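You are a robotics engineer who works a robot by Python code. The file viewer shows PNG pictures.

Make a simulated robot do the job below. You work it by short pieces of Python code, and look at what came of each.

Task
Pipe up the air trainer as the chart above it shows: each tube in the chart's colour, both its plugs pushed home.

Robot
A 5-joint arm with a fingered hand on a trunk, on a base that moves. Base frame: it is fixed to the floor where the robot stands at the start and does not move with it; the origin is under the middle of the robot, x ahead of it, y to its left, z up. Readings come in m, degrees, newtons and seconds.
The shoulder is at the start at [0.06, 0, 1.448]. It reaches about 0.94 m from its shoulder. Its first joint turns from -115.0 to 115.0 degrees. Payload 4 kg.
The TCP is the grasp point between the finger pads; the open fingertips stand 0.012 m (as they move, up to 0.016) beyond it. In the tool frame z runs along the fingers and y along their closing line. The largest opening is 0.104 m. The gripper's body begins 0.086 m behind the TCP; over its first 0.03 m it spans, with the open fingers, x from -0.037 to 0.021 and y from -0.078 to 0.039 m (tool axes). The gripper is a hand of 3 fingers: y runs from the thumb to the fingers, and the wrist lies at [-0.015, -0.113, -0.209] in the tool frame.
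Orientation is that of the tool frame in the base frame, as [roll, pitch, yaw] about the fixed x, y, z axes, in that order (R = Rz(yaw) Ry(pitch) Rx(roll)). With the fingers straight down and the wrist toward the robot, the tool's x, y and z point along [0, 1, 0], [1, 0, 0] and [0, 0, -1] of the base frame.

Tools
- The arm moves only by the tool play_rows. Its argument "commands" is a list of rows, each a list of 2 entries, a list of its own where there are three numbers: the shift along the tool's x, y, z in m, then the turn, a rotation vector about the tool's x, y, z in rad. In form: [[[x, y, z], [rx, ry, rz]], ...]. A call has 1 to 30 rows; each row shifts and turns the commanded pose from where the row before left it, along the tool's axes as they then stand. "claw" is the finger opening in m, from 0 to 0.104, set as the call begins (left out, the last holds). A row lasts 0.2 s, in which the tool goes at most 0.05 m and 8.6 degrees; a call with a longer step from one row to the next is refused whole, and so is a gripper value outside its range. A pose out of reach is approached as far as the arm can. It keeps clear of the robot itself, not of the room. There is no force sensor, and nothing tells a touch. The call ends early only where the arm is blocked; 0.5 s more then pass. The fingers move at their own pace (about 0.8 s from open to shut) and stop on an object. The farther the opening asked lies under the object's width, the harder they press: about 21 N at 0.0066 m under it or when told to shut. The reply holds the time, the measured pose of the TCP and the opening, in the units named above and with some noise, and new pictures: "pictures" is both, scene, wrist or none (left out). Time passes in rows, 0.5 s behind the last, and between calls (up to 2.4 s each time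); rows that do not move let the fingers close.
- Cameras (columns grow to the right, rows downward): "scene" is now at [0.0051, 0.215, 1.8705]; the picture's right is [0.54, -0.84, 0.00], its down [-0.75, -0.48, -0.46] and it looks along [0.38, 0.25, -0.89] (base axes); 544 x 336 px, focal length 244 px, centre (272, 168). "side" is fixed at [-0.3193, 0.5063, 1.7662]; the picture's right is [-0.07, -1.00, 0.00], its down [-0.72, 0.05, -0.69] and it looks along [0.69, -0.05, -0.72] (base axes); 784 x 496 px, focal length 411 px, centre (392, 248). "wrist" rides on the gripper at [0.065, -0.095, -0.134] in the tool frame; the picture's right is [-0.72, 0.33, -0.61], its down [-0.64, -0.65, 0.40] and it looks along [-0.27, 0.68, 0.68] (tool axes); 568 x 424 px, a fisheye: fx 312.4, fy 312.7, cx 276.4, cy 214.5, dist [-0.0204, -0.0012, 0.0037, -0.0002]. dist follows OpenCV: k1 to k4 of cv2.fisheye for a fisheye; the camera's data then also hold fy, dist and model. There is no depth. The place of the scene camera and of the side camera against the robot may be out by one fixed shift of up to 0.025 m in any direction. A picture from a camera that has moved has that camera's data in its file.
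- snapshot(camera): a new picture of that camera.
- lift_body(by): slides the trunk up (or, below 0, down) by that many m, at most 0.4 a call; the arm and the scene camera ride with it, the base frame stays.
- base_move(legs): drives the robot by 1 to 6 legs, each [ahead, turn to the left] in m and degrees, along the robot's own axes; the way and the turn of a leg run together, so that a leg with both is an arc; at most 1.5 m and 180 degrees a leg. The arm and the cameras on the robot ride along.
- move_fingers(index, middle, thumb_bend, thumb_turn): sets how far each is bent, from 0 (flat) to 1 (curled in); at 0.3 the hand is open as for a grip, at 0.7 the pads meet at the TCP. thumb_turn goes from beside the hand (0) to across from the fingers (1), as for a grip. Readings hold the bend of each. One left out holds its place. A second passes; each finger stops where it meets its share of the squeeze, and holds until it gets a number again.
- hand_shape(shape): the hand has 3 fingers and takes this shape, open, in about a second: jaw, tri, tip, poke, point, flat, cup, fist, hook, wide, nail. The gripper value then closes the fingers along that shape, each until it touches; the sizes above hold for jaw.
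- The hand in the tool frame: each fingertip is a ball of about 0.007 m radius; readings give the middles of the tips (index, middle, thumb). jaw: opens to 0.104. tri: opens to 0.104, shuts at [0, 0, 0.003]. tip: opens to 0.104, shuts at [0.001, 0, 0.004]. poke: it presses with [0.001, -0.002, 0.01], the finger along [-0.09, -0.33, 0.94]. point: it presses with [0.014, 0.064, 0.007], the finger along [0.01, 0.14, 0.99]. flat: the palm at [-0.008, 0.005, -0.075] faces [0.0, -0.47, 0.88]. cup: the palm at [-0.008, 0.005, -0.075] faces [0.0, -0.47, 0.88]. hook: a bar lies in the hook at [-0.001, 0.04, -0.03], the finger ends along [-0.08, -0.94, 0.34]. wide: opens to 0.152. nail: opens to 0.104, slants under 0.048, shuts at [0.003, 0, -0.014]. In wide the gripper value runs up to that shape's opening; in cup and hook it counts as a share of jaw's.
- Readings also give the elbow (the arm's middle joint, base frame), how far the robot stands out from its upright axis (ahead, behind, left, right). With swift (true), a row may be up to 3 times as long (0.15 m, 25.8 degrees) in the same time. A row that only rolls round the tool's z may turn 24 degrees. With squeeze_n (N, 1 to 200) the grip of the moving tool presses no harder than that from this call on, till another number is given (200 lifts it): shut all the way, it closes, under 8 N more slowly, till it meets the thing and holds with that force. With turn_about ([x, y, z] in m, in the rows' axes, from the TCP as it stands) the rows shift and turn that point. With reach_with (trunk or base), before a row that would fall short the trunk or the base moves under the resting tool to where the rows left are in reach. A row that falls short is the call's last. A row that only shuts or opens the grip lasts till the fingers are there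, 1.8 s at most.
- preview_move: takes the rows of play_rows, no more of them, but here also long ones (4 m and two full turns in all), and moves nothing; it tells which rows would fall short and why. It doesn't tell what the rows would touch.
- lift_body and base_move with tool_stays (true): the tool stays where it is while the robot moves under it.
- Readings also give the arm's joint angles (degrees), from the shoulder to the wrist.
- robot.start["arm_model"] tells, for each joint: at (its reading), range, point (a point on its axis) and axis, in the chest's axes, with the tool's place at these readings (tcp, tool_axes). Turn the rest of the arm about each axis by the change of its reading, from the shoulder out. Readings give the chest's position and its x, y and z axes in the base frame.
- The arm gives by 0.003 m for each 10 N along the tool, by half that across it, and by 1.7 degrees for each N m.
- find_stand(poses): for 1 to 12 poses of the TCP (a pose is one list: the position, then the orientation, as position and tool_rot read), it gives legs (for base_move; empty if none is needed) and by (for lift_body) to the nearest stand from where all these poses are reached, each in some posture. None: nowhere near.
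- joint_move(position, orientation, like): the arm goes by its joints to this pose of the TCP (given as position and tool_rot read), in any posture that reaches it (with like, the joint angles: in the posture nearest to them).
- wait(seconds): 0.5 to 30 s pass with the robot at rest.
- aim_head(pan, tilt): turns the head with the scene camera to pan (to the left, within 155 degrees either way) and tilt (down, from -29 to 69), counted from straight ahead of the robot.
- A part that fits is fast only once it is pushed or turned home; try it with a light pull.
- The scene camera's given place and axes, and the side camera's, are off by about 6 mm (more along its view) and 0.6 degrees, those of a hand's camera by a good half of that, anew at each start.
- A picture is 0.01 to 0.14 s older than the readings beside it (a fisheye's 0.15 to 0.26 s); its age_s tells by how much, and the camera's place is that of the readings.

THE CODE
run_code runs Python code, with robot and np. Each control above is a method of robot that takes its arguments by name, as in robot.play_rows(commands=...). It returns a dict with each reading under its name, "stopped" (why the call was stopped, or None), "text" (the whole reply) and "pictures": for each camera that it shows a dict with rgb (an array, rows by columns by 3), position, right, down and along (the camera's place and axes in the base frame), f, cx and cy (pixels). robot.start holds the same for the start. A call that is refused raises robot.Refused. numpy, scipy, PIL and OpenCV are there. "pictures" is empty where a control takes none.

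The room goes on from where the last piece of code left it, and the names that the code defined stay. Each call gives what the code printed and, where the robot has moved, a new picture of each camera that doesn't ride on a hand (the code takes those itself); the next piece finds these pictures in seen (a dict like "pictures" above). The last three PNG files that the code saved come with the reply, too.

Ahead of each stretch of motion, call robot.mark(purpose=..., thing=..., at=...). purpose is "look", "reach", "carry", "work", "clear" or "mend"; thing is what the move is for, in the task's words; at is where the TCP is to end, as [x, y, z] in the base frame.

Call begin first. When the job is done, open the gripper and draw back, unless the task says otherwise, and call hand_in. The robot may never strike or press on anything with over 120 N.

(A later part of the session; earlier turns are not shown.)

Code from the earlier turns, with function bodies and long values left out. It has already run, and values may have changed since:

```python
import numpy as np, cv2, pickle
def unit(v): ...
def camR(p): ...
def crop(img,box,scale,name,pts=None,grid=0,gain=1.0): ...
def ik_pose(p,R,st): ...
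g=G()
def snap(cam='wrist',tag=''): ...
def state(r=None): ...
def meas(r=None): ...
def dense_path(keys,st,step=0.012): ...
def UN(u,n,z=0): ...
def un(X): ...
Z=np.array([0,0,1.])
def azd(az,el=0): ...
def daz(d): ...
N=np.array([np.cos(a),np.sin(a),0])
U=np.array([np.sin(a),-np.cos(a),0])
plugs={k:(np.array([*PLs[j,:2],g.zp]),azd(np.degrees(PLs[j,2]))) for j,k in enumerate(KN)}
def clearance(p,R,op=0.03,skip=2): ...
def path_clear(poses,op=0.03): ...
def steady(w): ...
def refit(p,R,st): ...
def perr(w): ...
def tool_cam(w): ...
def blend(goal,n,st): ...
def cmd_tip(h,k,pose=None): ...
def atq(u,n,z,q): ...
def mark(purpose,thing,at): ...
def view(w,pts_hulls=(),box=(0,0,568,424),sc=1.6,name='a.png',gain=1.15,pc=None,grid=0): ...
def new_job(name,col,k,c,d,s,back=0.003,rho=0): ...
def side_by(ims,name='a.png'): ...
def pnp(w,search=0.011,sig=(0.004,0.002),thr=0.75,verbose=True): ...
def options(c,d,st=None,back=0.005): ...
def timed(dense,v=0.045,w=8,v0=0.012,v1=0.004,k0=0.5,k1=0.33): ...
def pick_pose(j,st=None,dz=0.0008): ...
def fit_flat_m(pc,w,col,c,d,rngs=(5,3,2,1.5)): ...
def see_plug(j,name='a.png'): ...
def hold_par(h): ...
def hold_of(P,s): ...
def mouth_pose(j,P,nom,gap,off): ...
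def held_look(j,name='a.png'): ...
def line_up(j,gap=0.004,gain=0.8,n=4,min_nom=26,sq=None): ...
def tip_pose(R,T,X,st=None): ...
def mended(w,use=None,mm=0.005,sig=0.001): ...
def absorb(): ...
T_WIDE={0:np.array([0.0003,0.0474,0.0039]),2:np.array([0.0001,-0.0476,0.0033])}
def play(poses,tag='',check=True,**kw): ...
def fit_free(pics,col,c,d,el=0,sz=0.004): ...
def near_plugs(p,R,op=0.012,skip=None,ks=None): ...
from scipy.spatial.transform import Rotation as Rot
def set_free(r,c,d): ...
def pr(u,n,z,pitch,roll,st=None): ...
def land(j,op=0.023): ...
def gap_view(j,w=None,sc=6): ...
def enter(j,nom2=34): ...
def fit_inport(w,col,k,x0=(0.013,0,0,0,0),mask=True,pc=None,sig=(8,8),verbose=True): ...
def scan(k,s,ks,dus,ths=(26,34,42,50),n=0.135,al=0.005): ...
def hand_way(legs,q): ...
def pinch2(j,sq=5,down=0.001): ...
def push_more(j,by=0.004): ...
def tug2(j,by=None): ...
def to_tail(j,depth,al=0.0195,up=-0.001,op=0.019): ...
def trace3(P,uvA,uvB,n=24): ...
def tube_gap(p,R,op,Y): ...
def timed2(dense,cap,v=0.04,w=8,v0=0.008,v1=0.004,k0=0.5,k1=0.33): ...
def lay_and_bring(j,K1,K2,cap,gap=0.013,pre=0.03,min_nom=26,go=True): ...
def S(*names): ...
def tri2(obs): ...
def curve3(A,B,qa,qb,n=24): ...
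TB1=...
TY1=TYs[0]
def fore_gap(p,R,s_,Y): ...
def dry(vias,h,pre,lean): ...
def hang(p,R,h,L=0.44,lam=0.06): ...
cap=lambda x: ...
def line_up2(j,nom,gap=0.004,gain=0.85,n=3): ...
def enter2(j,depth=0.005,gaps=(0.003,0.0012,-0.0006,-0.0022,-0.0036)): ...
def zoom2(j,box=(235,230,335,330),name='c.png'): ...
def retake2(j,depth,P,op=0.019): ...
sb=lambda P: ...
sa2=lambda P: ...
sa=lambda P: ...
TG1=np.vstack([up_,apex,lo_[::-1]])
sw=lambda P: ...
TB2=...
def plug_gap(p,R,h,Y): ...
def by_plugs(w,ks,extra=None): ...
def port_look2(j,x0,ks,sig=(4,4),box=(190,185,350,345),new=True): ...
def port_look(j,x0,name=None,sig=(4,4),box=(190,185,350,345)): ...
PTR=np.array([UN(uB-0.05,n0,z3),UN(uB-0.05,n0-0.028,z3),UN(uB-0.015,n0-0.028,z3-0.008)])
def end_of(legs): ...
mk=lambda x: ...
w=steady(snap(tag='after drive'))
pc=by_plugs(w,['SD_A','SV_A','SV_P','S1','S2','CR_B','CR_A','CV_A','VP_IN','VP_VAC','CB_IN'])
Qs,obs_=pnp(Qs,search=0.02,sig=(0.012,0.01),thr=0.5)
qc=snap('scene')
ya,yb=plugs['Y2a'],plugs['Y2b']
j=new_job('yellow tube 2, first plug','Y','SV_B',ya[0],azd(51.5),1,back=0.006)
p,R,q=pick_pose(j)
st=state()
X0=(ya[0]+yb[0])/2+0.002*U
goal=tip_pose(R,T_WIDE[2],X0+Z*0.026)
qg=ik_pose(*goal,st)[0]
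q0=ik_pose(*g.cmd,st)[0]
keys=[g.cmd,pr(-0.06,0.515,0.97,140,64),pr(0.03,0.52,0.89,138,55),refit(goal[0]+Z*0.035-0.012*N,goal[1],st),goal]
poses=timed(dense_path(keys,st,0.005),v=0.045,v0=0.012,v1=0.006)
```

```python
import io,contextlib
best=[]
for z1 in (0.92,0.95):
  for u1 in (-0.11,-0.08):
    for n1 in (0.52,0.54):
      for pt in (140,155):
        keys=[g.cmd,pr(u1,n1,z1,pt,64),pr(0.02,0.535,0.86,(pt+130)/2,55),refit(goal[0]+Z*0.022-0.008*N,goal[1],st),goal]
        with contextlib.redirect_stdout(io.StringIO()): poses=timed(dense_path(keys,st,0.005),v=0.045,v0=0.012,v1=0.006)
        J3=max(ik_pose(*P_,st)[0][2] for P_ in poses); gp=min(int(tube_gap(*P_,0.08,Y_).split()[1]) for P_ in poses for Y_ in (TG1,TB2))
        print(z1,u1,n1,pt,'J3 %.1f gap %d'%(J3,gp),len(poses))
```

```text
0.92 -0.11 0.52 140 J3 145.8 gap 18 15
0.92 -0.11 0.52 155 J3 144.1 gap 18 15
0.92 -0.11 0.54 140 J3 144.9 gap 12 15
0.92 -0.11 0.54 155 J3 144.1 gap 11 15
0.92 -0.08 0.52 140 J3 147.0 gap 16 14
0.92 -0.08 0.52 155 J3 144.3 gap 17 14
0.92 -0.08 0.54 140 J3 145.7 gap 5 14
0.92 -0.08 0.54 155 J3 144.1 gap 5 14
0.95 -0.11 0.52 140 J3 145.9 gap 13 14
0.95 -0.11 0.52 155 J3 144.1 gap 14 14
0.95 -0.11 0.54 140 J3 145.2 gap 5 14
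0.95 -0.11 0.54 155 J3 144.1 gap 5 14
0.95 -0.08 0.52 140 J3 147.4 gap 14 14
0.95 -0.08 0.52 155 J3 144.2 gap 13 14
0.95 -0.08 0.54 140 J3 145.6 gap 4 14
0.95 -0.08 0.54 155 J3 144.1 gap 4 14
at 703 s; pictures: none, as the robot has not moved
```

```python
keys=[g.cmd,pr(-0.08,0.515,0.92,150,64),pr(0.02,0.53,0.855,140,55),refit(goal[0]+Z*0.022-0.008*N,goal[1],st),goal]
poses=timed(dense_path(keys,st,0.005),v=0.045,v0=0.012,v1=0.006); print(len(poses),path_clear(poses,0.08)); mark('reach',j.name,p)
play(poses+[poses[-1]]*2,'to twins',claw=0.08,squeeze_n=5,pictures='none'); w=steady(snap(tag=j.name)); j.w=w; pc=mended(w); print(perr(w),pc['seen'],np.round(1e3*un(pc['shift']),1),g.last['fingertips'])
ra=fit_flat_m(pc,w,'Y',*ya); rb=fit_flat_m(pc,w,'Y',*yb)
for r_,o_ in ((ra,ya),(rb,yb)):
    if r_: print(un(r_[0]),'az %.1f n %d rms %.2f moved'%(daz(r_[1]),len(r_[2]),r_[3]),np.round(1e3*un(r_[0]-o_[0]),1))
view(w,[ya,yb],sc=1.6,pc=pc,gain=1.3)
```

```text
14 min clearance table 0.044 panel 0.150
pic 431 off cmd mm [-0.6 -0.3 -0.7] deg [-0.02  0.06  0.11] ['res 0.0'] [0.  0.  0.3] [[0.0006, 0.0466, 0.0039], [-0.0091, -0.0041, -0.0469], [-0.0006, -0.0479, 0.0029]]
[0.0936 0.5428 0.7868] az 64.5 n 66 rms 0.26 moved [0.8 2.5 0. ]
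at 707 s; pictures: scene, side, a.png
```

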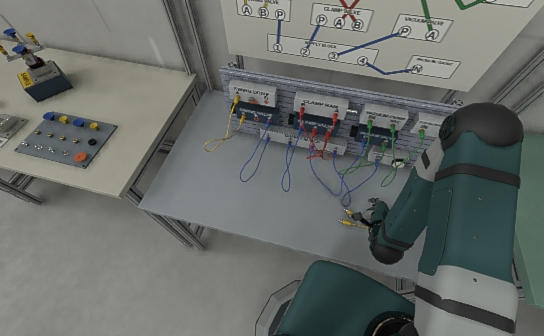

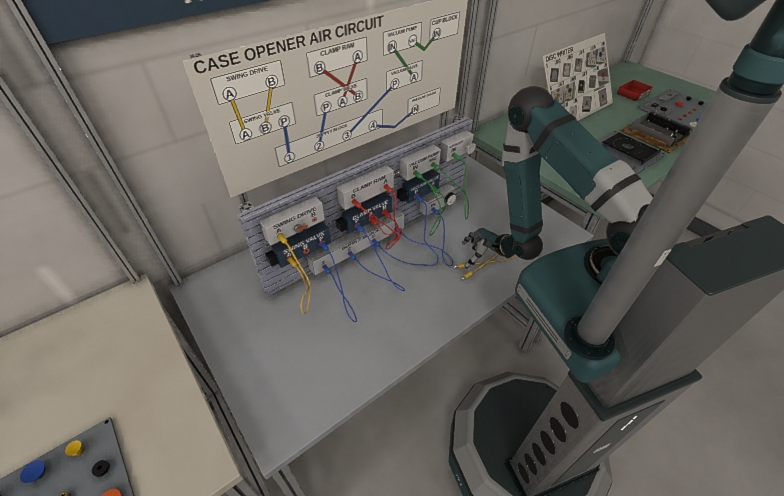

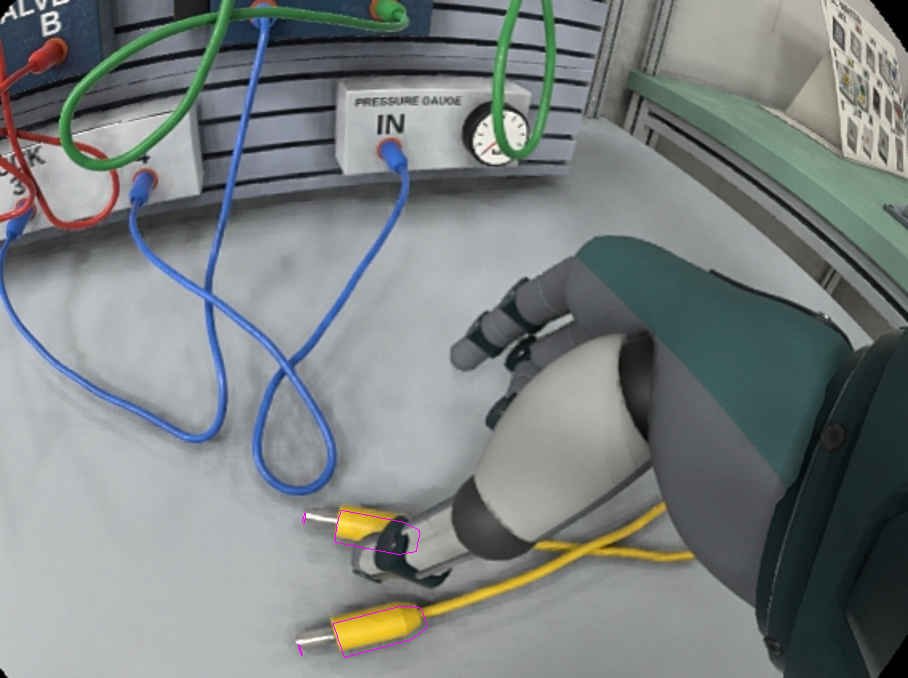

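```python
j.c=ra[0].copy(); j.d=azd(52); st=state(); p,R,q=pick_pose(j); T_=np.array(g.last['fingertips'][2]); P=lambda X:tip_pose(R,T_,X,st); z=0.0042
X0=UN(0.0895,0.5232,g.zp); X1=UN(0.0835,0.4935,g.zp); side=unit(X1-X0)
keys=[g.cmd,P(X0+Z*0.010),P(X0+side*0.001+Z*z),P(X0+side*0.008+Z*z),P(X1+Z*z),P(X1+side*0.001+Z*(z+0.004))]
poses=timed(dense_path(keys,st,0.002),v=0.011,v0=0.008,v1=0.006); print('part',len(poses),path_clear(poses,0.08)); mark('reach',j.name,p); play(poses,'part twins',pictures='none')
keys=[g.cmd,refit(p-0.02*R[:,2]+Z*0.004,R,st),refit(p+Z*0.014-0.004*j.d,R,st)]
poses=[g.cmd]+timed(dense_path(keys,st,0.002),v=0.012,v0=0.006,v1=0.004); print(len(poses)); play(poses+[poses[-1]]*2,'to '+j.name,claw=0.023,pictures='none'); 
j.d=ra[1]; w=see_plug(j); j.d=azd(52)
```

```text
part 6 min clearance table 0.023 panel 0.146
5
pic 432 off cmd mm [-0.9  0.1 -0.3] deg [ 0.18 -0.    0.14]
ports ['res 0.0'] true-read mm [0.  0.  0.3]
plug [0.0936 0.5426 0.7868] az 64.2 n 104 rms 0.32 moved [-0.1 -0.2  0. ]
in tool: along 8.8 up -14.8 y 0.3 tilt 36.3 skew -12.2
at 712 s; pictures: scene, side, a.png
```

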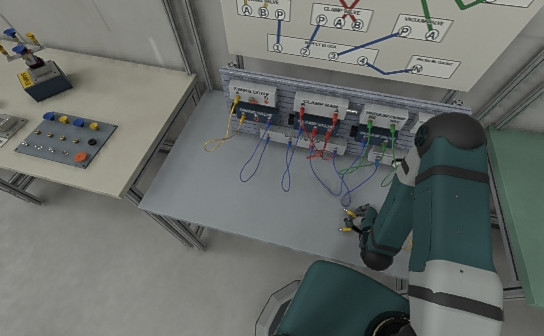

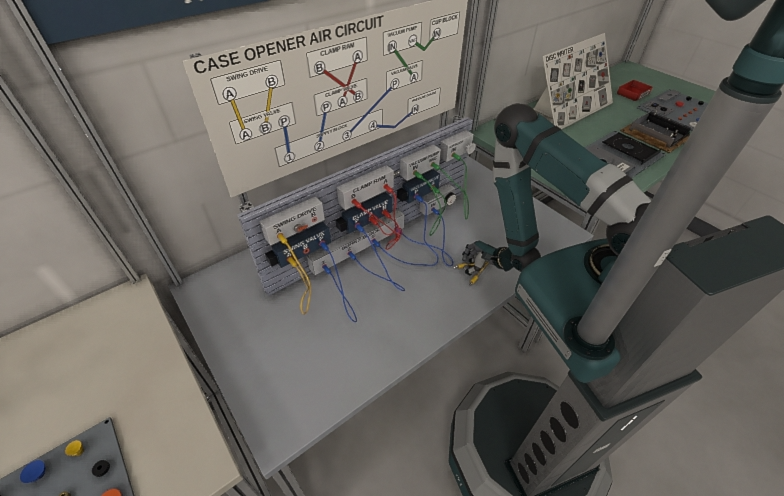

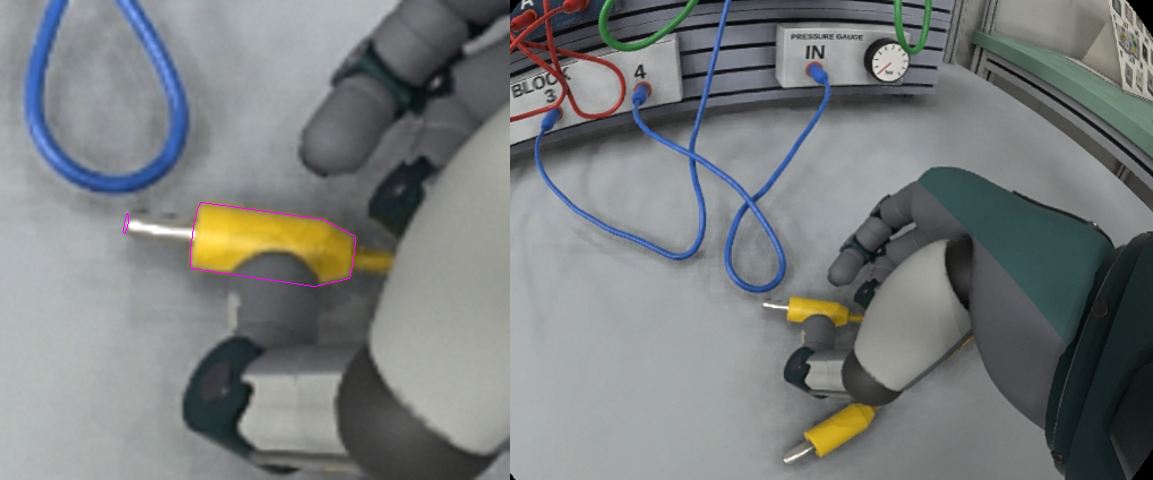

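```python
j.c=j.fit[0].copy(); j.back=0.0068; st=state(); p,R,q=pick_pose(j); print('tilt %.1f'%j.th,np.round(q))
poses=timed(dense_path([g.cmd,refit(p+Z*0.007,R,st),(p,R)],st,0.002),v=0.02,v0=0.006,v1=0.003); mark('reach',j.name,p); play(poses+[poses[-1]]*2,'at '+j.name,pictures='none')
j.d=ra[1]; w=see_plug(j); j.d=azd(52); print(g.last['fingertips'])
```

```text
tilt 36.5 [-18.  72. 135. -77.  51.]
pic 433 off cmd mm [-1.7 -1.8  0.7] deg [0.06 0.09 0.1 ]
ports ['res 0.0'] true-read mm [0.  0.  0.3]
plug [0.0939 0.5425 0.7868] az 59.3 n 142 rms 0.54 moved [ 0.3 -0.2  0. ]
in tool: along 5.9 up -1.7 y 2.5 tilt 36.7 skew -7.2
[[0.0022, 0.0185, -0.0143], [-0.0091, -0.0041, -0.0469], [0.0031, -0.0182, -0.0153]]
at 713 s; pictures: scene, side, a.png
```

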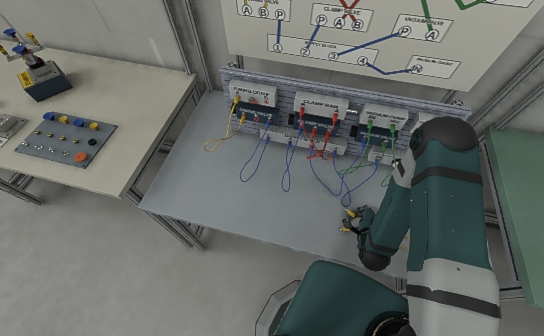

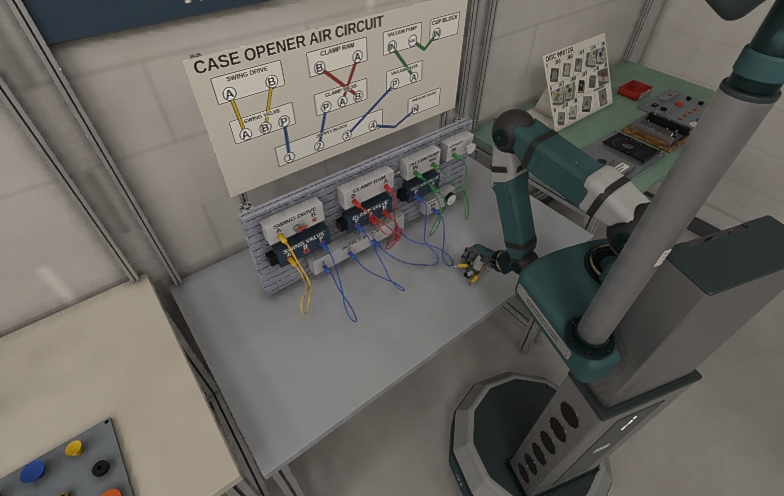

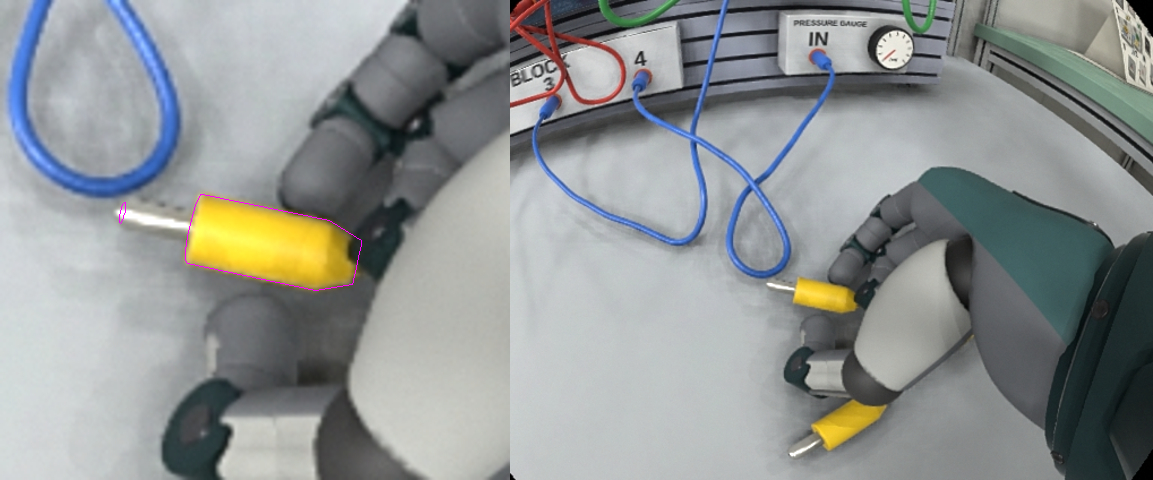

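```python
j.h=hold_of([0.0052,-0.0038,0,25,-2.5],1); P=hold_par(j.h); PTR=PTR+UN(-0.0026,-0.0022,0)
for nom in (26,30,34,38,42):
    print(nom,end=': ')
    for gp in (12,4,0,-7):
        p_,R_=mouth_pose(j,P,nom,gp*1e-3,np.zeros(3)); print('|',gp,[a for a in near_plugs(p_,R_,0.012,'SV_B') if 'plug' in a],tube_gap(p_,R_,0.012,PTR)[:7],clearance(p_,R_,0.012)[2],end=' ')
    print(np.round(ik_pose(p_,R_,state())[0]))
K1=[pr(0.075,0.522,0.825,134,52),pr(-0.05,0.505,0.92,136,66),pr(-0.18,0.50,1.10,124,100),pr(-0.28,0.505,1.255,112,116),pr(-0.38,0.505,1.266,110,120),pr(-0.48,0.51,1.245,108,120)]
K2=[pr(-0.40,0.515,1.17,118,124),pr(-0.28,0.55,1.05,132,140),pr(-0.31,0.655,0.985,146,152)]
poses=lay_and_bring(j,K1,K2,cap,pre=0.018,min_nom=30,go=False)
for P_ in poses[::3]+poses[-1:]:
    H=hang(*P_,j.h); H=H[H[:,2]>0.78]; print(np.round(un(P_[0]),3),'J3 %.0f'%ik_pose(*P_,state())[0][2],'Y1',tube_gap(*P_,0.012,TY1)[:10],'| B1',tube_gap(*P_,0.012,TB1),plug_gap(*P_,j.h,TB1),'| G1',tube_gap(*P_,0.012,TG1)[:9],'end',np.round(un(H[-1]),2))
```

```text
26: | 12 [] t3 23 a 0.012 | 4 ['SV_P plug i3 11'] t3 18 a 0.004 | 0 ['SV_P plug i3 8'] t3 16 a -0.0 | -7 ['SV_P plug i3 2'] t3 12 a -0.007 [-55.  61.  70.  25. 149.]
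30: | 12 [] t3 27 a 0.022 | 4 [] t3 21 a 0.014 | 0 ['SV_P plug back1 12'] t3 19 a 0.01 | -7 ['SV_P plug back1 5'] t3 16 a 0.003 [-56.  60.  74.  18. 153.]
34: | 12 [] t3 30 a 0.032 | 4 [] t3 25 a 0.024 | 0 [] t3 23 a 0.02 | -7 ['SV_P plug back1 8'] t3 19 a 0.013 [-56.  60.  77.  11. 157.]
38: | 12 [] t3 34 a 0.037 | 4 [] t3 28 a 0.029 | 0 [] t3 26 a 0.025 | -7 ['SV_P plug back1 11'] t3 22 a 0.018 [-56.  60.  79.   4. 162.]
42: | 12 [] t3 37 a 0.037 | 4 [] t3 32 a 0.029 | 0 [] t3 29 a 0.025 | -7 [] t3 25 a 0.018 [-57.  60.  81.  -2. 168.]
JOINT RANGE [-75.9798  -0.1228 105.6313 -76.9417  50.8918] [-17.7648  72.1053 152.7593 -22.4455 119.9996]
26 19 min clearance table 0.012 panel 0.023
   [0.075 0.522 0.825] q [-21.  60. 144. -70.  52.] az 56 el 10
   [-0.05   0.505  0.92 ] q [-40.  37. 151. -52.  66.] az 63 el 16
   [-0.18  0.5   1.1 ] q [-56.   8. 150. -34. 100.] az 48 el 37
   [-0.28   0.505  1.255] q [-65.  -2. 136. -23. 116.] az 35 el 49
   [-0.38   0.505  1.266] q [-72.  10. 122. -22. 120.] az 36 el 50
   [-0.48   0.51   1.245] q [-76.  25. 106. -23. 120.] az 39 el 52
   [-0.4    0.515  1.17 ] q [-72.  22. 119. -22. 124.] az 34 el 41
   [-0.28  0.55  1.05] q [-63.  26. 129. -23. 140.] az 12 el 23
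   [-0.31   0.655  0.985] q [-59.  43. 101.   2. 152.] az -0 el 7
   [-0.327  0.722  0.926] q [-57.  58.  79.  14. 154.] az -4 el 2
['0: would fall short: row 5, 6, 7, 8, 9, 10, 11, 12, 14, 18 (row 5: joint 3 at its end (1 is at the shoulder); short by 0.03 m and 2.0 degrees; another posture of the arm reaches the last pose; with reach'] ['0: would fall short: row 3, 4, 5, 6, 7, 8, 9, 10, 11 (row 3: joint 3 at its end (1 is at the shoulder); short by 0.118 m and 10.0 degrees; another posture of the arm reaches the last pose; with reach_wit']
[0.09  0.539 0.784] J3 137 Y1 cam 452 at | B1 t2 359 at [-0.28  0.6   0.81] 343 | G1 back1 125 end [0.12 0.52 0.78]
[0.044 0.518 0.847] J3 147 Y1 cam 428 at | B1 t2 327 at [-0.29  0.57  0.82] 305 | G1 i3 85 at  end [0.11 0.48 0.79]
[-0.045  0.507  0.925] J3 151 Y1 t1 350 at  | B1 t1 274 at [-0.29  0.57  0.82] 249 | G1 i3 64 at  end [0.03 0.47 0.78]
[-0.12   0.502  1.016] J3 153 Y1 i1 289 at  | B1 i2 249 at [-0.28  0.66  0.9 ] 236 | G1 i3 142 at end [-0.06  0.46  0.78]
[-0.187  0.501  1.113] J3 149 Y1 i2 261 at  | B1 i3 265 at [-0.28  0.68  0.91] 277 | G1 back2 226 end [-0.14  0.46  0.78]
[-0.247  0.503  1.202] J3 142 Y1 i3 270 at  | B1 i3 305 at [-0.27  0.7   0.92] 331 | G1 back2 313 end [-0.2   0.47  0.78]
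[-0.314  0.505  1.257] J3 132 Y1 i3 273 at  | B1 back2 340 at [-0.27  0.69  0.92] 374 | G1 back2 386 end [-0.28  0.47  0.82]
[-0.402  0.506  1.26 ] J3 119 Y1 m3 242 at  | B1 back2 337 at [-0.31  0.58  0.88] 383 | G1 back2 439 end [-0.37  0.47  0.82]
[-0.469  0.509  1.247] J3 108 Y1 back2 211  | B1 back2 332 at [-0.31  0.58  0.88] 388 | G1 wrist 453 end [-0.43  0.48  0.8 ]
[-0.451  0.512  1.218] J3 111 Y1 back2 189  | B1 back2 302 at [-0.31  0.58  0.88] 356 | G1 wrist 434 end [-0.41  0.48  0.79]
[-0.377  0.523  1.147] J3 121 Y1 i3 145 at  | B1 back2 232 at [-0.31  0.58  0.88] 270 | G1 back2 357 end [-0.34  0.47  0.78]
[-0.308  0.548  1.073] J3 126 Y1 i2 129 at  | B1 i3 161 at [-0.3   0.62  0.88] 192 | G1 back1 265 end [-0.28  0.48  0.79]
[-0.3    0.62   1.006] J3 111 Y1 t1 83 at [ | B1 i3 79 at [-0.28  0.66  0.91] 100 | G1 back1 227 end [-0.29  0.53  0.78]
[-0.32   0.684  0.95 ] J3 91 Y1 t2 46 at [ | B1 i3 3 at [-0.28  0.68  0.91] 43 | G1 back1 236 end [-0.32  0.59  0.79]
[-0.327  0.711  0.927] J3 82 Y1 t1 36 at [ | B1 m3 -5 at [-0.28  0.67  0.91] 40 | G1 back1 242 end [-0.32  0.62  0.78]
[-0.327  0.722  0.926] J3 79 Y1 t1 35 at [ | B1 m3 -9 at [-0.27  0.68  0.91] 42 | G1 back1 245 end [-0.33  0.63  0.78]
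at 713 s; pictures: scene, side
```

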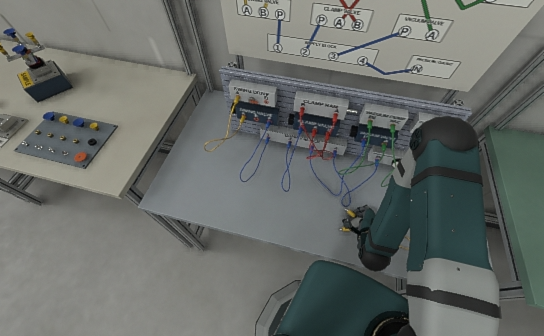

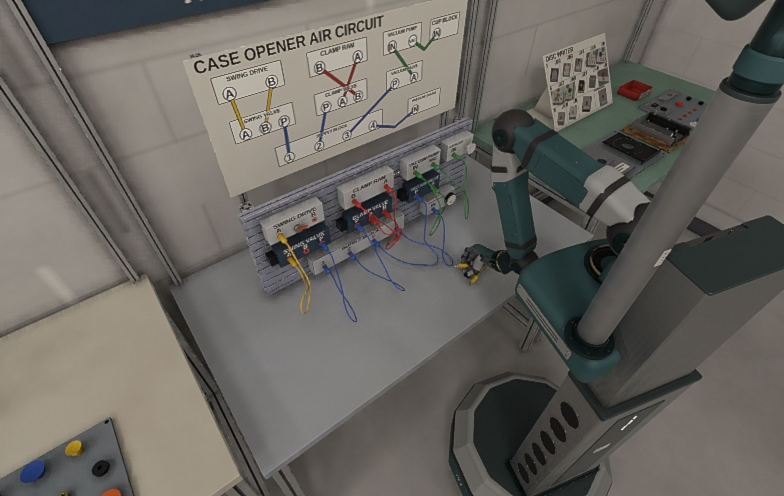

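```python
K1=[pr(0.075,0.535,0.82,135,52),pr(-0.06,0.535,0.895,144,64),pr(-0.215,0.525,1.04,134,92),pr(-0.305,0.51,1.25,113,116),pr(-0.39,0.505,1.268,110,120),pr(-0.48,0.51,1.245,108,120)]
K2=[pr(-0.40,0.515,1.17,118,124),pr(-0.285,0.55,1.05,132,140),pr(-0.315,0.655,0.985,146,152)]
poses=lay_and_bring(j,K1,K2,cap,gap=0.011,pre=0.018,min_nom=30,go=False)
for P_ in poses[:20:2]:
    H=hang(*P_,j.h); H=H[H[:,2]>0.78]; print(np.round(un(P_[0]),3),'J3 %.0f'%ik_pose(*P_,state())[0][2],'B2',tube_gap(*P_,0.012,TB2),plug_gap(*P_,j.h,TB2),'| G1',tube_gap(*P_,0.012,TG1)[:9],'end',np.round(un(H[-1]),2))
```

```text
26 19 min clearance table 0.013 panel 0.021
   [0.075 0.535 0.82 ] q [-21.  60. 142. -67.  52.] az 56 el 9
   [-0.06   0.535  0.895] q [-39.  39. 141. -35.  64.] az 64 el 9
   [-0.215  0.525  1.04 ] q [-57.  20. 138. -23.  92.] az 56 el 26
   [-0.305  0.51   1.25 ] q [-66.   2. 132. -21. 116.] az 37 el 48
   [-0.39   0.505  1.268] q [-72.  11. 120. -21. 120.] az 36 el 50
   [-0.48   0.51   1.245] q [-76.  25. 106. -23. 120.] az 39 el 52
   [-0.4    0.515  1.17 ] q [-72.  22. 119. -22. 124.] az 34 el 41
   [-0.285  0.55   1.05 ] q [-63.  27. 128. -23. 140.] az 12 el 23
   [-0.315  0.655  0.985] q [-59.  43. 100.   3. 152.] az -0 el 7
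   [-0.327  0.724  0.926] q [-57.  58.  78.  15. 154.] az -4 el 2
[] []
[0.09  0.541 0.784] J3 136 B2 t2 214 at [-0.14  0.55  0.85] 206 | G1 back1 123 end [0.12 0.52 0.78]
[0.066 0.536 0.819] J3 141 B2 t2 190 at [-0.14  0.55  0.85] 178 | G1 back1 94  end [0.12 0.5  0.78]
[0.002 0.535 0.86 ] J3 143 B2 t2 138 at [-0.14  0.55  0.85] 115 | G1 i3 50 at  end [0.07 0.5  0.78]
[-0.062  0.534  0.904] J3 143 B2 t1 101 at [-0.14  0.55  0.85] 81 | G1 i3 40 at  end [0.01 0.5  0.79]
[-0.122  0.531  0.953] J3 142 B2 i2 95 at [-0.16  0.58  0.88] 90 | G1 back2 89  end [-0.05  0.49  0.78]
[-0.176  0.527  1.008] J3 140 B2 i3 123 at [-0.16  0.61  0.89] 134 | G1 back2 149 end [-0.11  0.49  0.79]
[-0.222  0.523  1.071] J3 139 B2 i3 178 at [-0.16  0.62  0.89] 196 | G1 back2 212 end [-0.16  0.49  0.78]
[-0.258  0.518  1.14 ] J3 137 B2 back2 241 at [-0.16  0.59  0.88] 268 | G1 back2 276 end [-0.2   0.48  0.79]
[-0.287  0.513  1.199] J3 134 B2 back2 291 at [-0.15  0.65  0.9 ] 331 | G1 back2 331 end [-0.24  0.48  0.78]
[-0.322  0.509  1.245] J3 130 B2 back2 332 at [-0.15  0.65  0.91] 384 | G1 back2 382 end [-0.28  0.47  0.8 ]
at 713 s; pictures: scene, side
```

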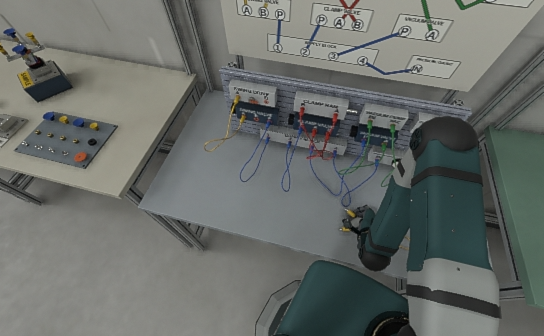

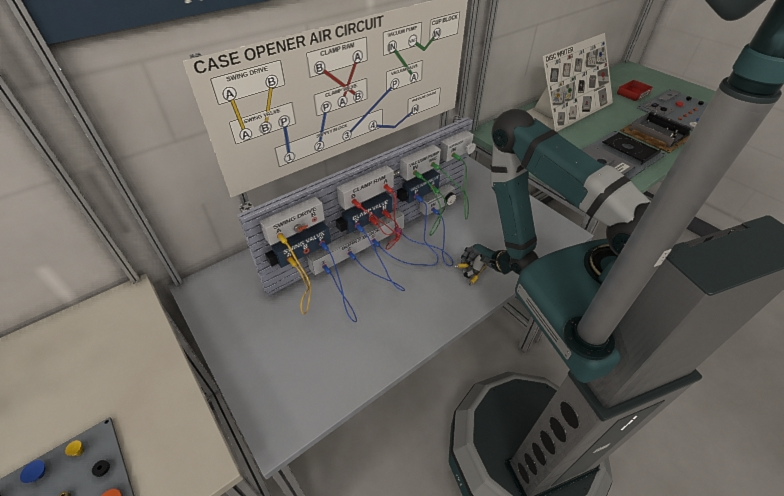

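```python
pinch2(j,down=0.0005); j.h=hold_of([0.0052,-0.0038,0,25,-2.5],1)
w=lay_and_bring(j,K1,K2,cap,gap=0.011,pre=0.018,min_nom=30)
```

```text
closed to 0.0102 over cmd 0.8 mm
26 19 min clearance table 0.012 panel 0.021
t 724.6 tcp unz [-0.3276  0.7234  0.9255] err mm (u,n,z) [-0.9 -0.7 -0.3] rot err [ 0.01  0.06 -0.05] w 0.0047 q [-56.7  58.2  78.5  14.6 154.1] chest [ 0.1503 -0.0366 16.3074  1.1985]
held: along 6.5 up -4.3 y 0.1 tilt 19.1 skew -5.0 n 112 rms 0.24 w 0.0047
   pic 434 tip-port mm [ -0.5 -11.3   3.5] cmd [ 3.  -9.7  1.3] az -8.3 el 7.5 ['SD_B 0.99', 'SV_B 0.98', 'res 0.3'] true-read [-1.8 -1.   1.2]
at 726 s; pictures: scene, side, a.png
```

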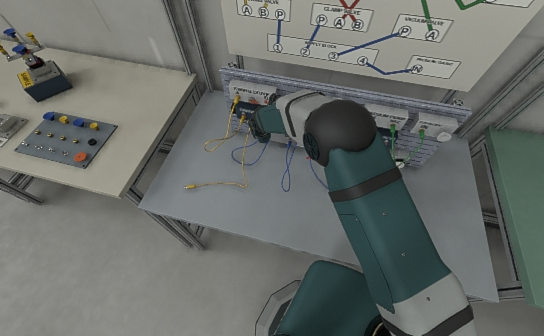

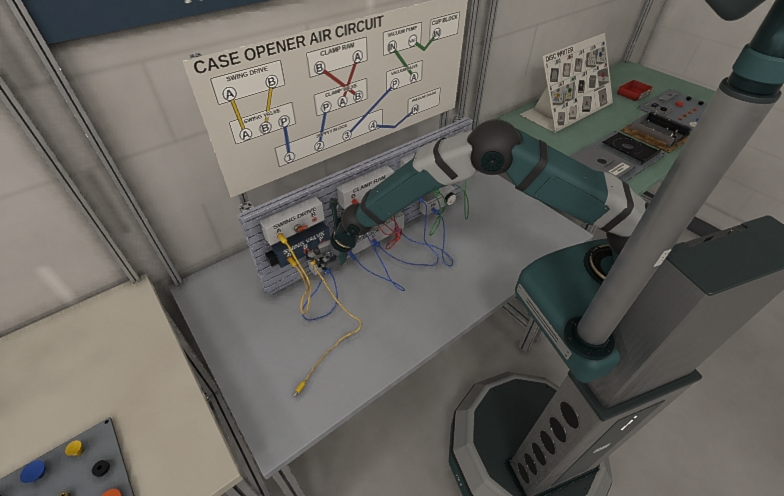

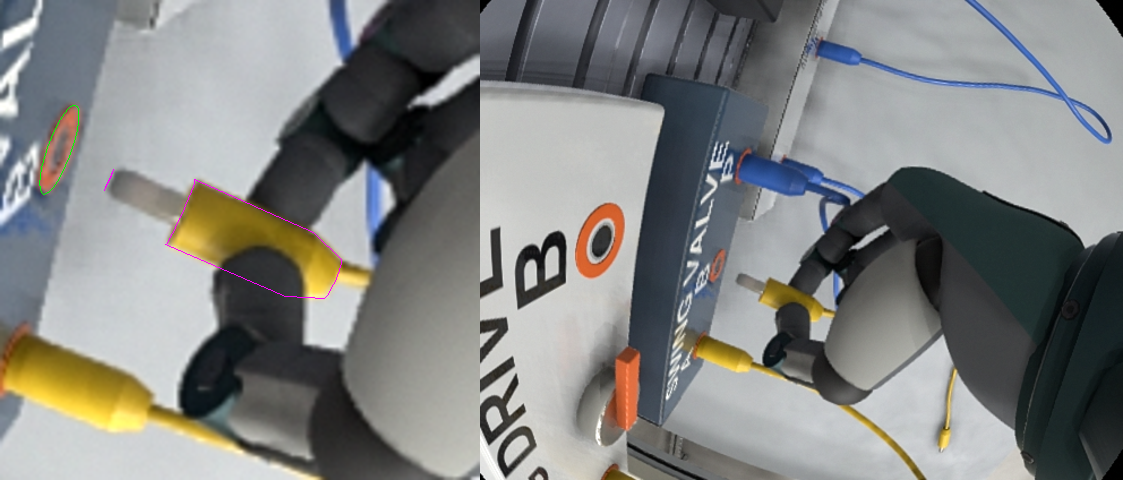

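```python
w=line_up(j,gap=0.0042,gain=0.85,n=4,min_nom=28); side_by([j.im,gap_view(j).resize((600,480))])
```

```text
min clearance table 0.116 panel 0.006
held: along 6.2 up -4.1 y 0.0 tilt 14.9 skew -1.9 n 109 rms 0.27 w 0.0046
   pic 435 tip-port mm [ 3.3 -6.4  0.8] cmd [ 6.  -4.7 -1.9] az -12.8 el 4.5 ['SD_B 0.99', 'SV_B 0.96', 'res 0.1'] true-read [-2.1 -1.   1.4]
at 727 s; pictures: scene, side, a.png
```

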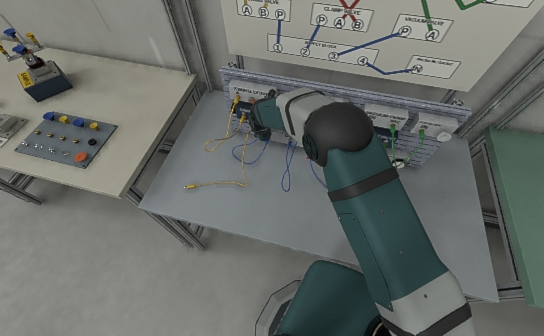

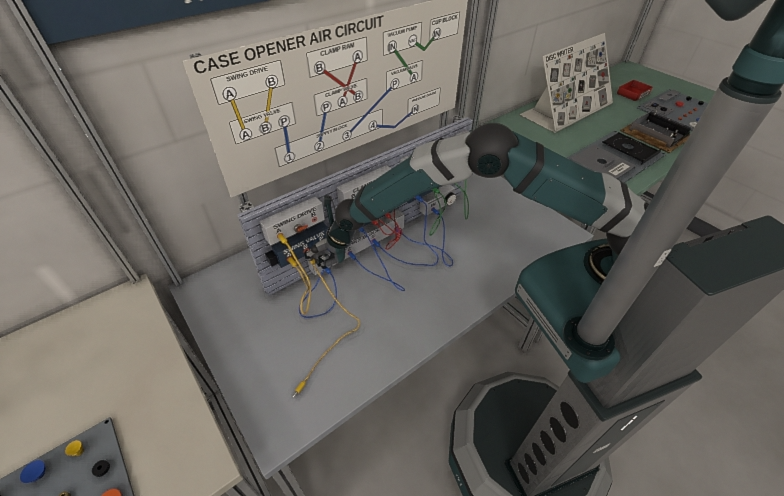

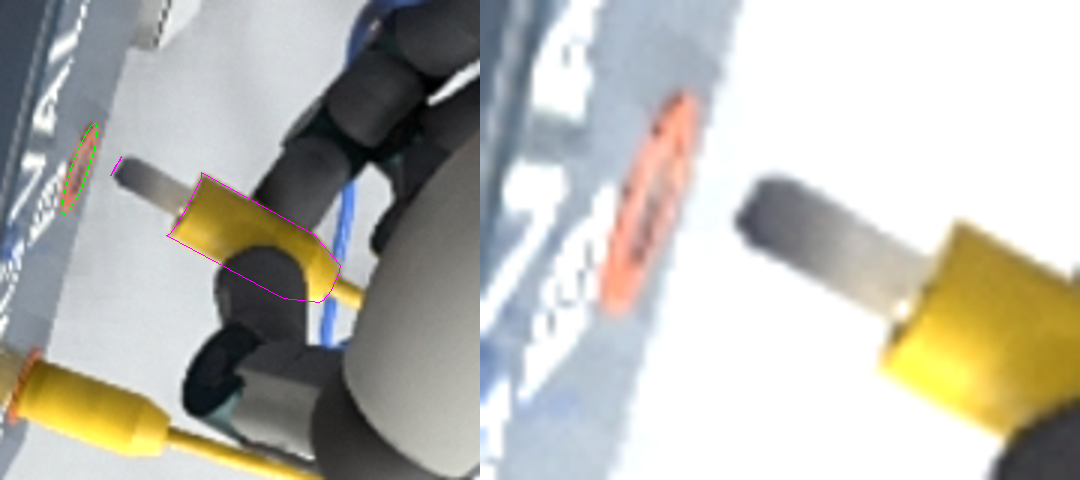

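```python
w=held_look(j,None); print(g.last['clock'])
side_by([j.im,gap_view(j).resize((600,480))])
```

```text
held: along 6.2 up -4.1 y -0.0 tilt 15.0 skew -1.7 n 110 rms 0.27 w 0.0046
   pic 436 tip-port mm [ 3.3 -6.4  0.7] cmd [ 5.9 -4.7 -2. ] az -12.8 el 4.2 ['SD_B 0.99', 'SV_B 0.96', 'res 0.1'] true-read [-2.1 -1.   1.4]
727.1
at 727 s; pictures: a.png
```

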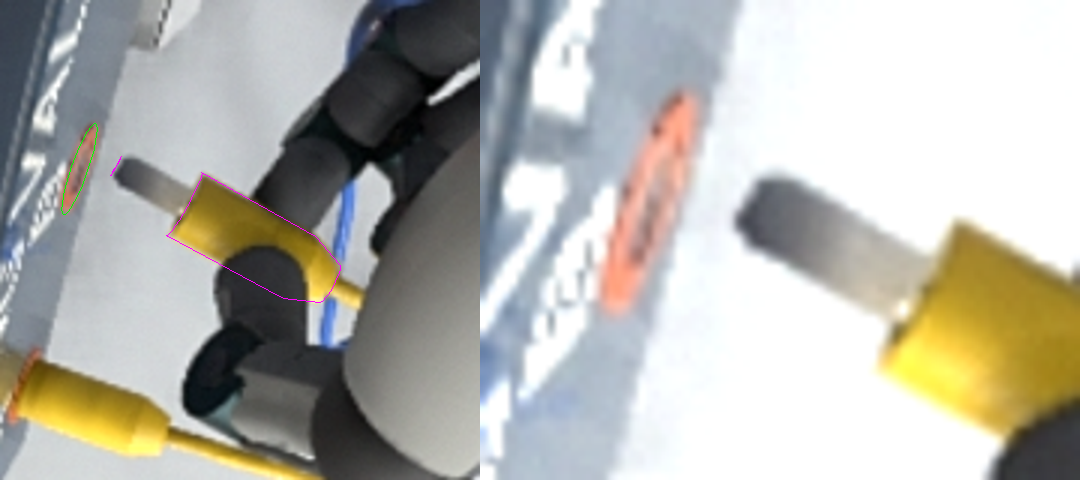

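```python
j.off=(cmd_tip(j.h,j.k)-j.e)+np.array([-0.0004,0,0]); print(np.round(1e3*j.off,1)); P=hold_par(j.h); j.nom=27.5
goal=mouth_pose(j,P,j.nom,0.0025,j.off); poses=blend(goal,2,state()); print(path_clear(poses,0.012))
play(poses+[poses[-1]]*2,'near '+j.k,pictures='none'); w=held_look(j,None); side_by([j.im,gap_view(j).resize((600,480))])
```

```text
[ 2.2  1.7 -2.7]
min clearance table 0.114 panel 0.007
held: along 6.2 up -4.2 y 0.1 tilt 14.1 skew -1.7 n 110 rms 0.27 w 0.0046
   pic 437 tip-port mm [ 0.9 -3.  -0.5] cmd [ 2.7 -0.8 -2.5] az -11.5 el 7.1 ['SD_B 0.98', 'SV_B 0.96', 'res 0.3'] true-read [-1.6 -1.1  2.4]
at 728 s; pictures: scene, side, a.png
```

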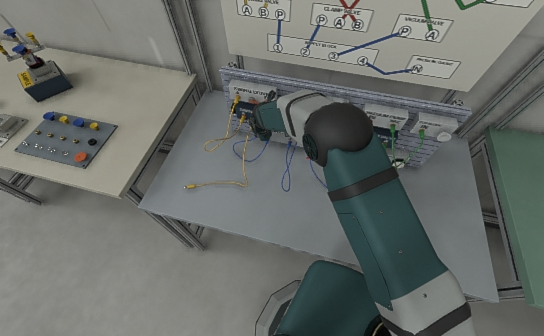

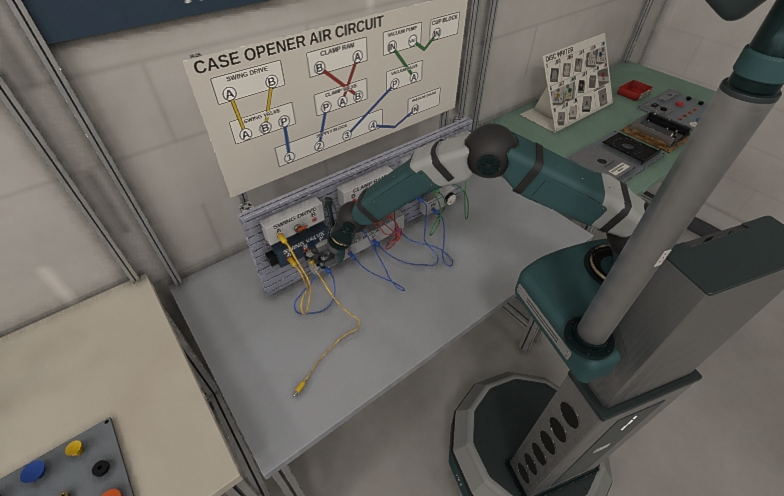

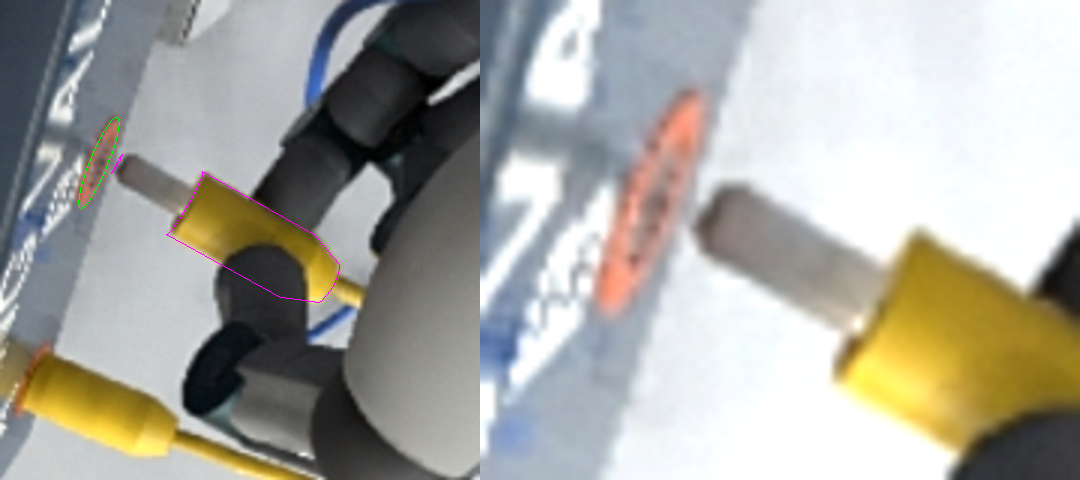

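```python
j.off=(cmd_tip(j.h,j.k)-j.e)+np.array([-0.0003,0,0]); print(np.round(1e3*j.off,1))
P=hold_par(j.h); L=[(0.0008,0),(-0.0008,0),(-0.002,0)]+[(-0.002-0.003*f**0.8,f) for f in np.arange(1,6)/5]; nom2=38
poses=[mouth_pose(j,[*P[:3],P[3]+f*(nom2-P[3]),P[4]],j.nom+f*(nom2-j.nom),gp,j.off) for gp,f in L]
j.h=hold_of([*P[:3],nom2,P[4]],j.s); print(path_clear(poses,0.012),near_plugs(*poses[-1],0.012,j.k)); play(poses+[poses[-1]]*2,'enter '+j.k,pictures='none')
w=port_look(j,(0.005,0,0,0,0),sig=(8,8)); print(g.last['grip_width']); side_by([j.im,gap_view(j).resize((600,480)),crop(w['rgb'],(0,0,568,424),480/424,None,gain=1.25).resize((643,480))])
```

```text
[ 1.5  2.2 -2. ]
min clearance table 0.110 panel 0.002 ['SV_P tube back2 -16 @87']
pic 438 SV_B depth 4.0 mm az -5.2 el 6.0 off [ 0.2 -0.1] n 108 rms 0.25 sd [0.1 0.6 0.9]
    ['SD_B 0.99', 'SV_B 0.84', 'res 0.2'] in tool: along 5.5 up -5.7 y 0.6 tilt 30.7 skew -5.5
0.0035
at 730 s; pictures: scene, side, a.png
```

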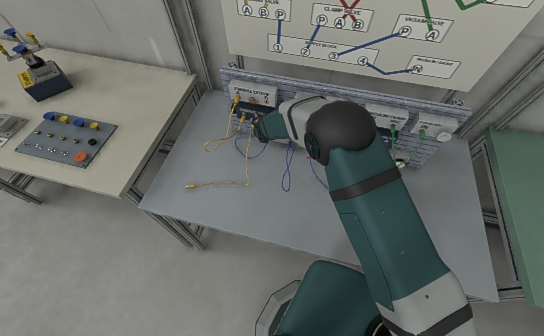

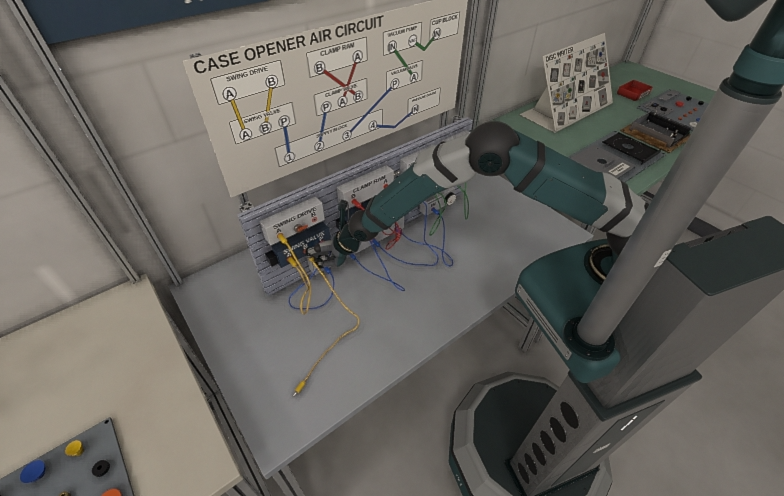

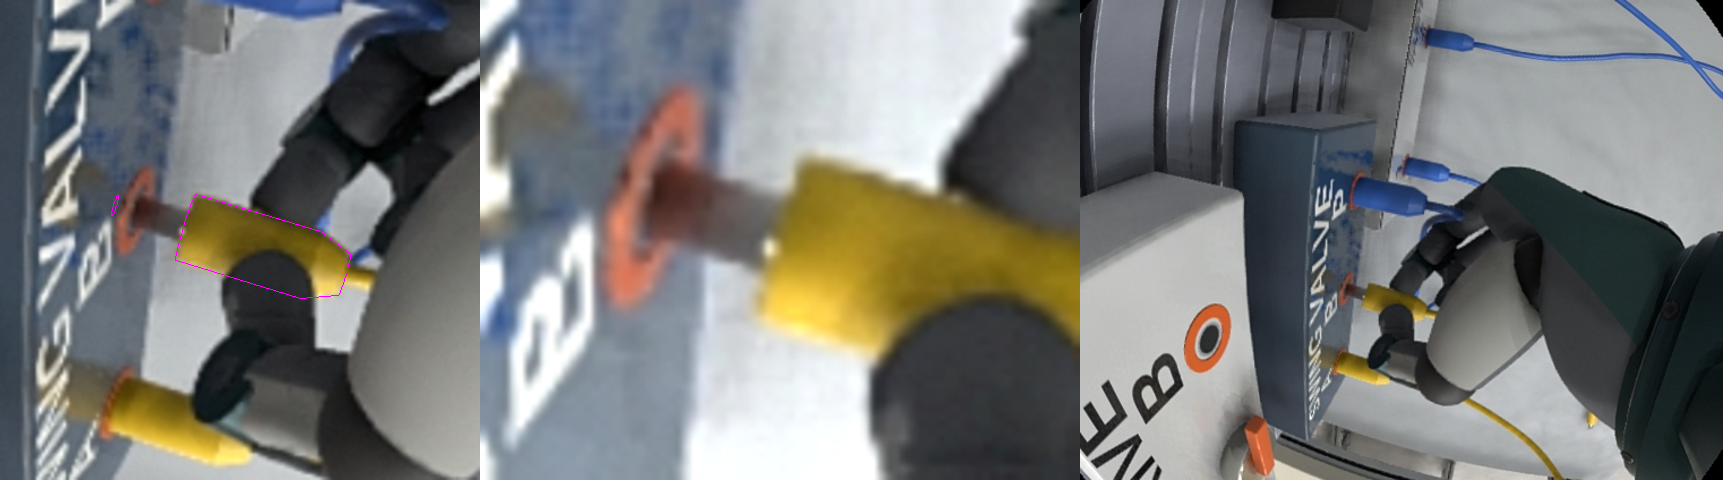

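```python
st=state(); p,R=g.cmd; lat=UN(0.0021,0,0.0024)
poses=[refit(p+lat*f+N*x,R,st) for f,x in ((0.6,0.0002),(1,0.0012),(1,0.0026),(1,0.004),(1,0.004),(1,0.004))]
play(poses,'push '+j.k,pictures='none'); w=port_look(j,(0.007,-2,2,0,0),sig=(8,8)); print(g.last['grip_width'],np.round(1e3*un(meas()[0]-g.cmd[0]),1))
def show3(j): side_by([j.im,gap_view(j).resize((600,480)),crop(j.w['rgb'],(0,0,568,424),480/424,None,gain=1.25).resize((643,480))])
show3(j)
```

```text
pic 439 SV_B depth 7.6 mm az -2.6 el 1.9 off [ 0.  -0.2] n 108 rms 0.32 sd [0.1 0.9 1.4]
    ['SD_B 0.98', 'res 0.1'] in tool: along 5.9 up -5.7 y 0.6 tilt 34.9 skew -2.5
0.0035 [-2.1 -4.8 -2.8]
at 732 s; pictures: scene, side, a.png
```

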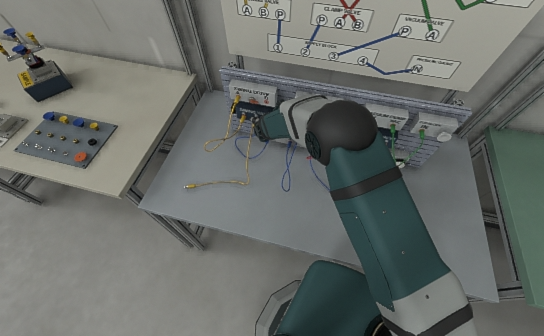

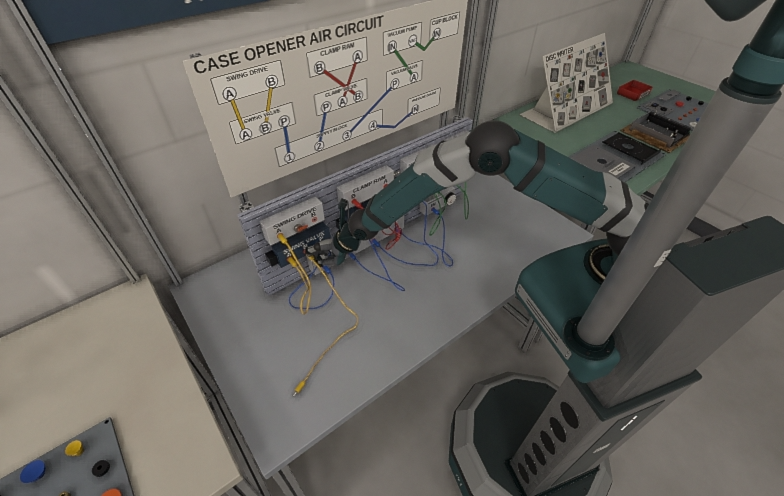

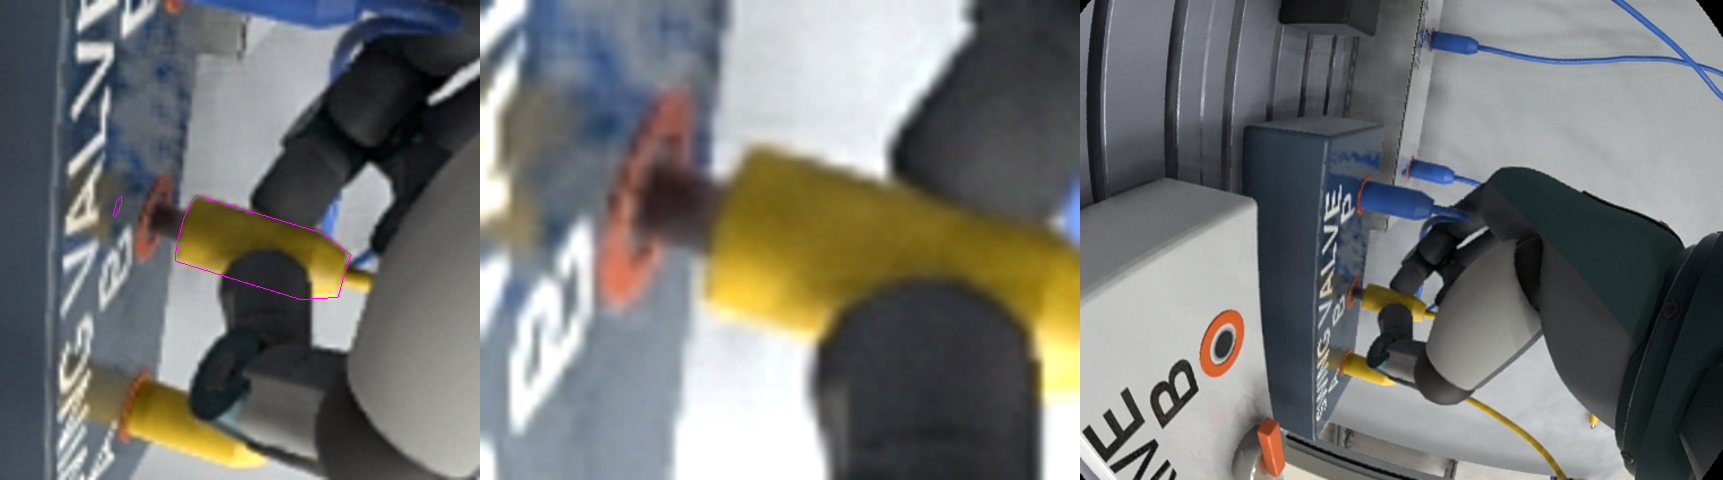

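```python
for i in (434,435,437,438,439):
    w_=g.pics[i]; q_=mended(w_); tc=tool_cam(w_); Rw=camR(q_)@camR(tc).T; tcp=q_['position']-Rw@tc['position']; pm=np.array(w_['rd']['position'])
    print(i,'true-cmd',np.round(1e3*un(tcp-w_['cmd'][0]),1),'read-cmd',np.round(1e3*un(pm-w_['cmd'][0]),1),'rot',np.round(np.degrees(Rot.from_matrix(Rw@w_['cmd'][1].T).as_rotvec()),2),np.round(w_['rd']['joint angles'],1))
qs=snap('side'); qc=snap('scene')
side_by([crop(j.w['rgb'],(230,130,390,290),4.5,None,gain=1.5),crop(qs['rgb'],(275,215,375,315),7.2,None,gain=1.4)])
```

```text
434 true-cmd [-3.5 -1.6  2.2] read-cmd [-0.9 -0.7 -0.3] rot [0.05 0.08 0.02] [-56.7  58.2   0.   78.5   0.   14.6 154.1]
435 true-cmd [-2.7 -1.7  2.7] read-cmd [-0.4 -0.4  0.7] rot [ 0.26  0.03 -0.03] [-56.4  59.7   0.   73.6   0.   22.2 153.4]
437 true-cmd [-1.9 -2.2  2. ] read-cmd [ 0.3 -1.7 -0.9] rot [ 0.12  0.   -0.06] [-56.2  60.    0.   74.6   0.   18.6 150.6]
438 true-cmd [-2.8 -3.   0.5] read-cmd [-0.1 -1.7 -2.2] rot [-0.31  0.04  0.21] [-55.9  59.2   0.   81.1   0.    2.9 161.3]
439 true-cmd [-3.6 -3.5 -0.2] read-cmd [-2.1 -4.8 -2.8] rot [-0.04  0.08  0.13] [-55.7  59.1   0.   81.1   0.    2.8 161.1]
at 732 s; pictures: a.png
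```

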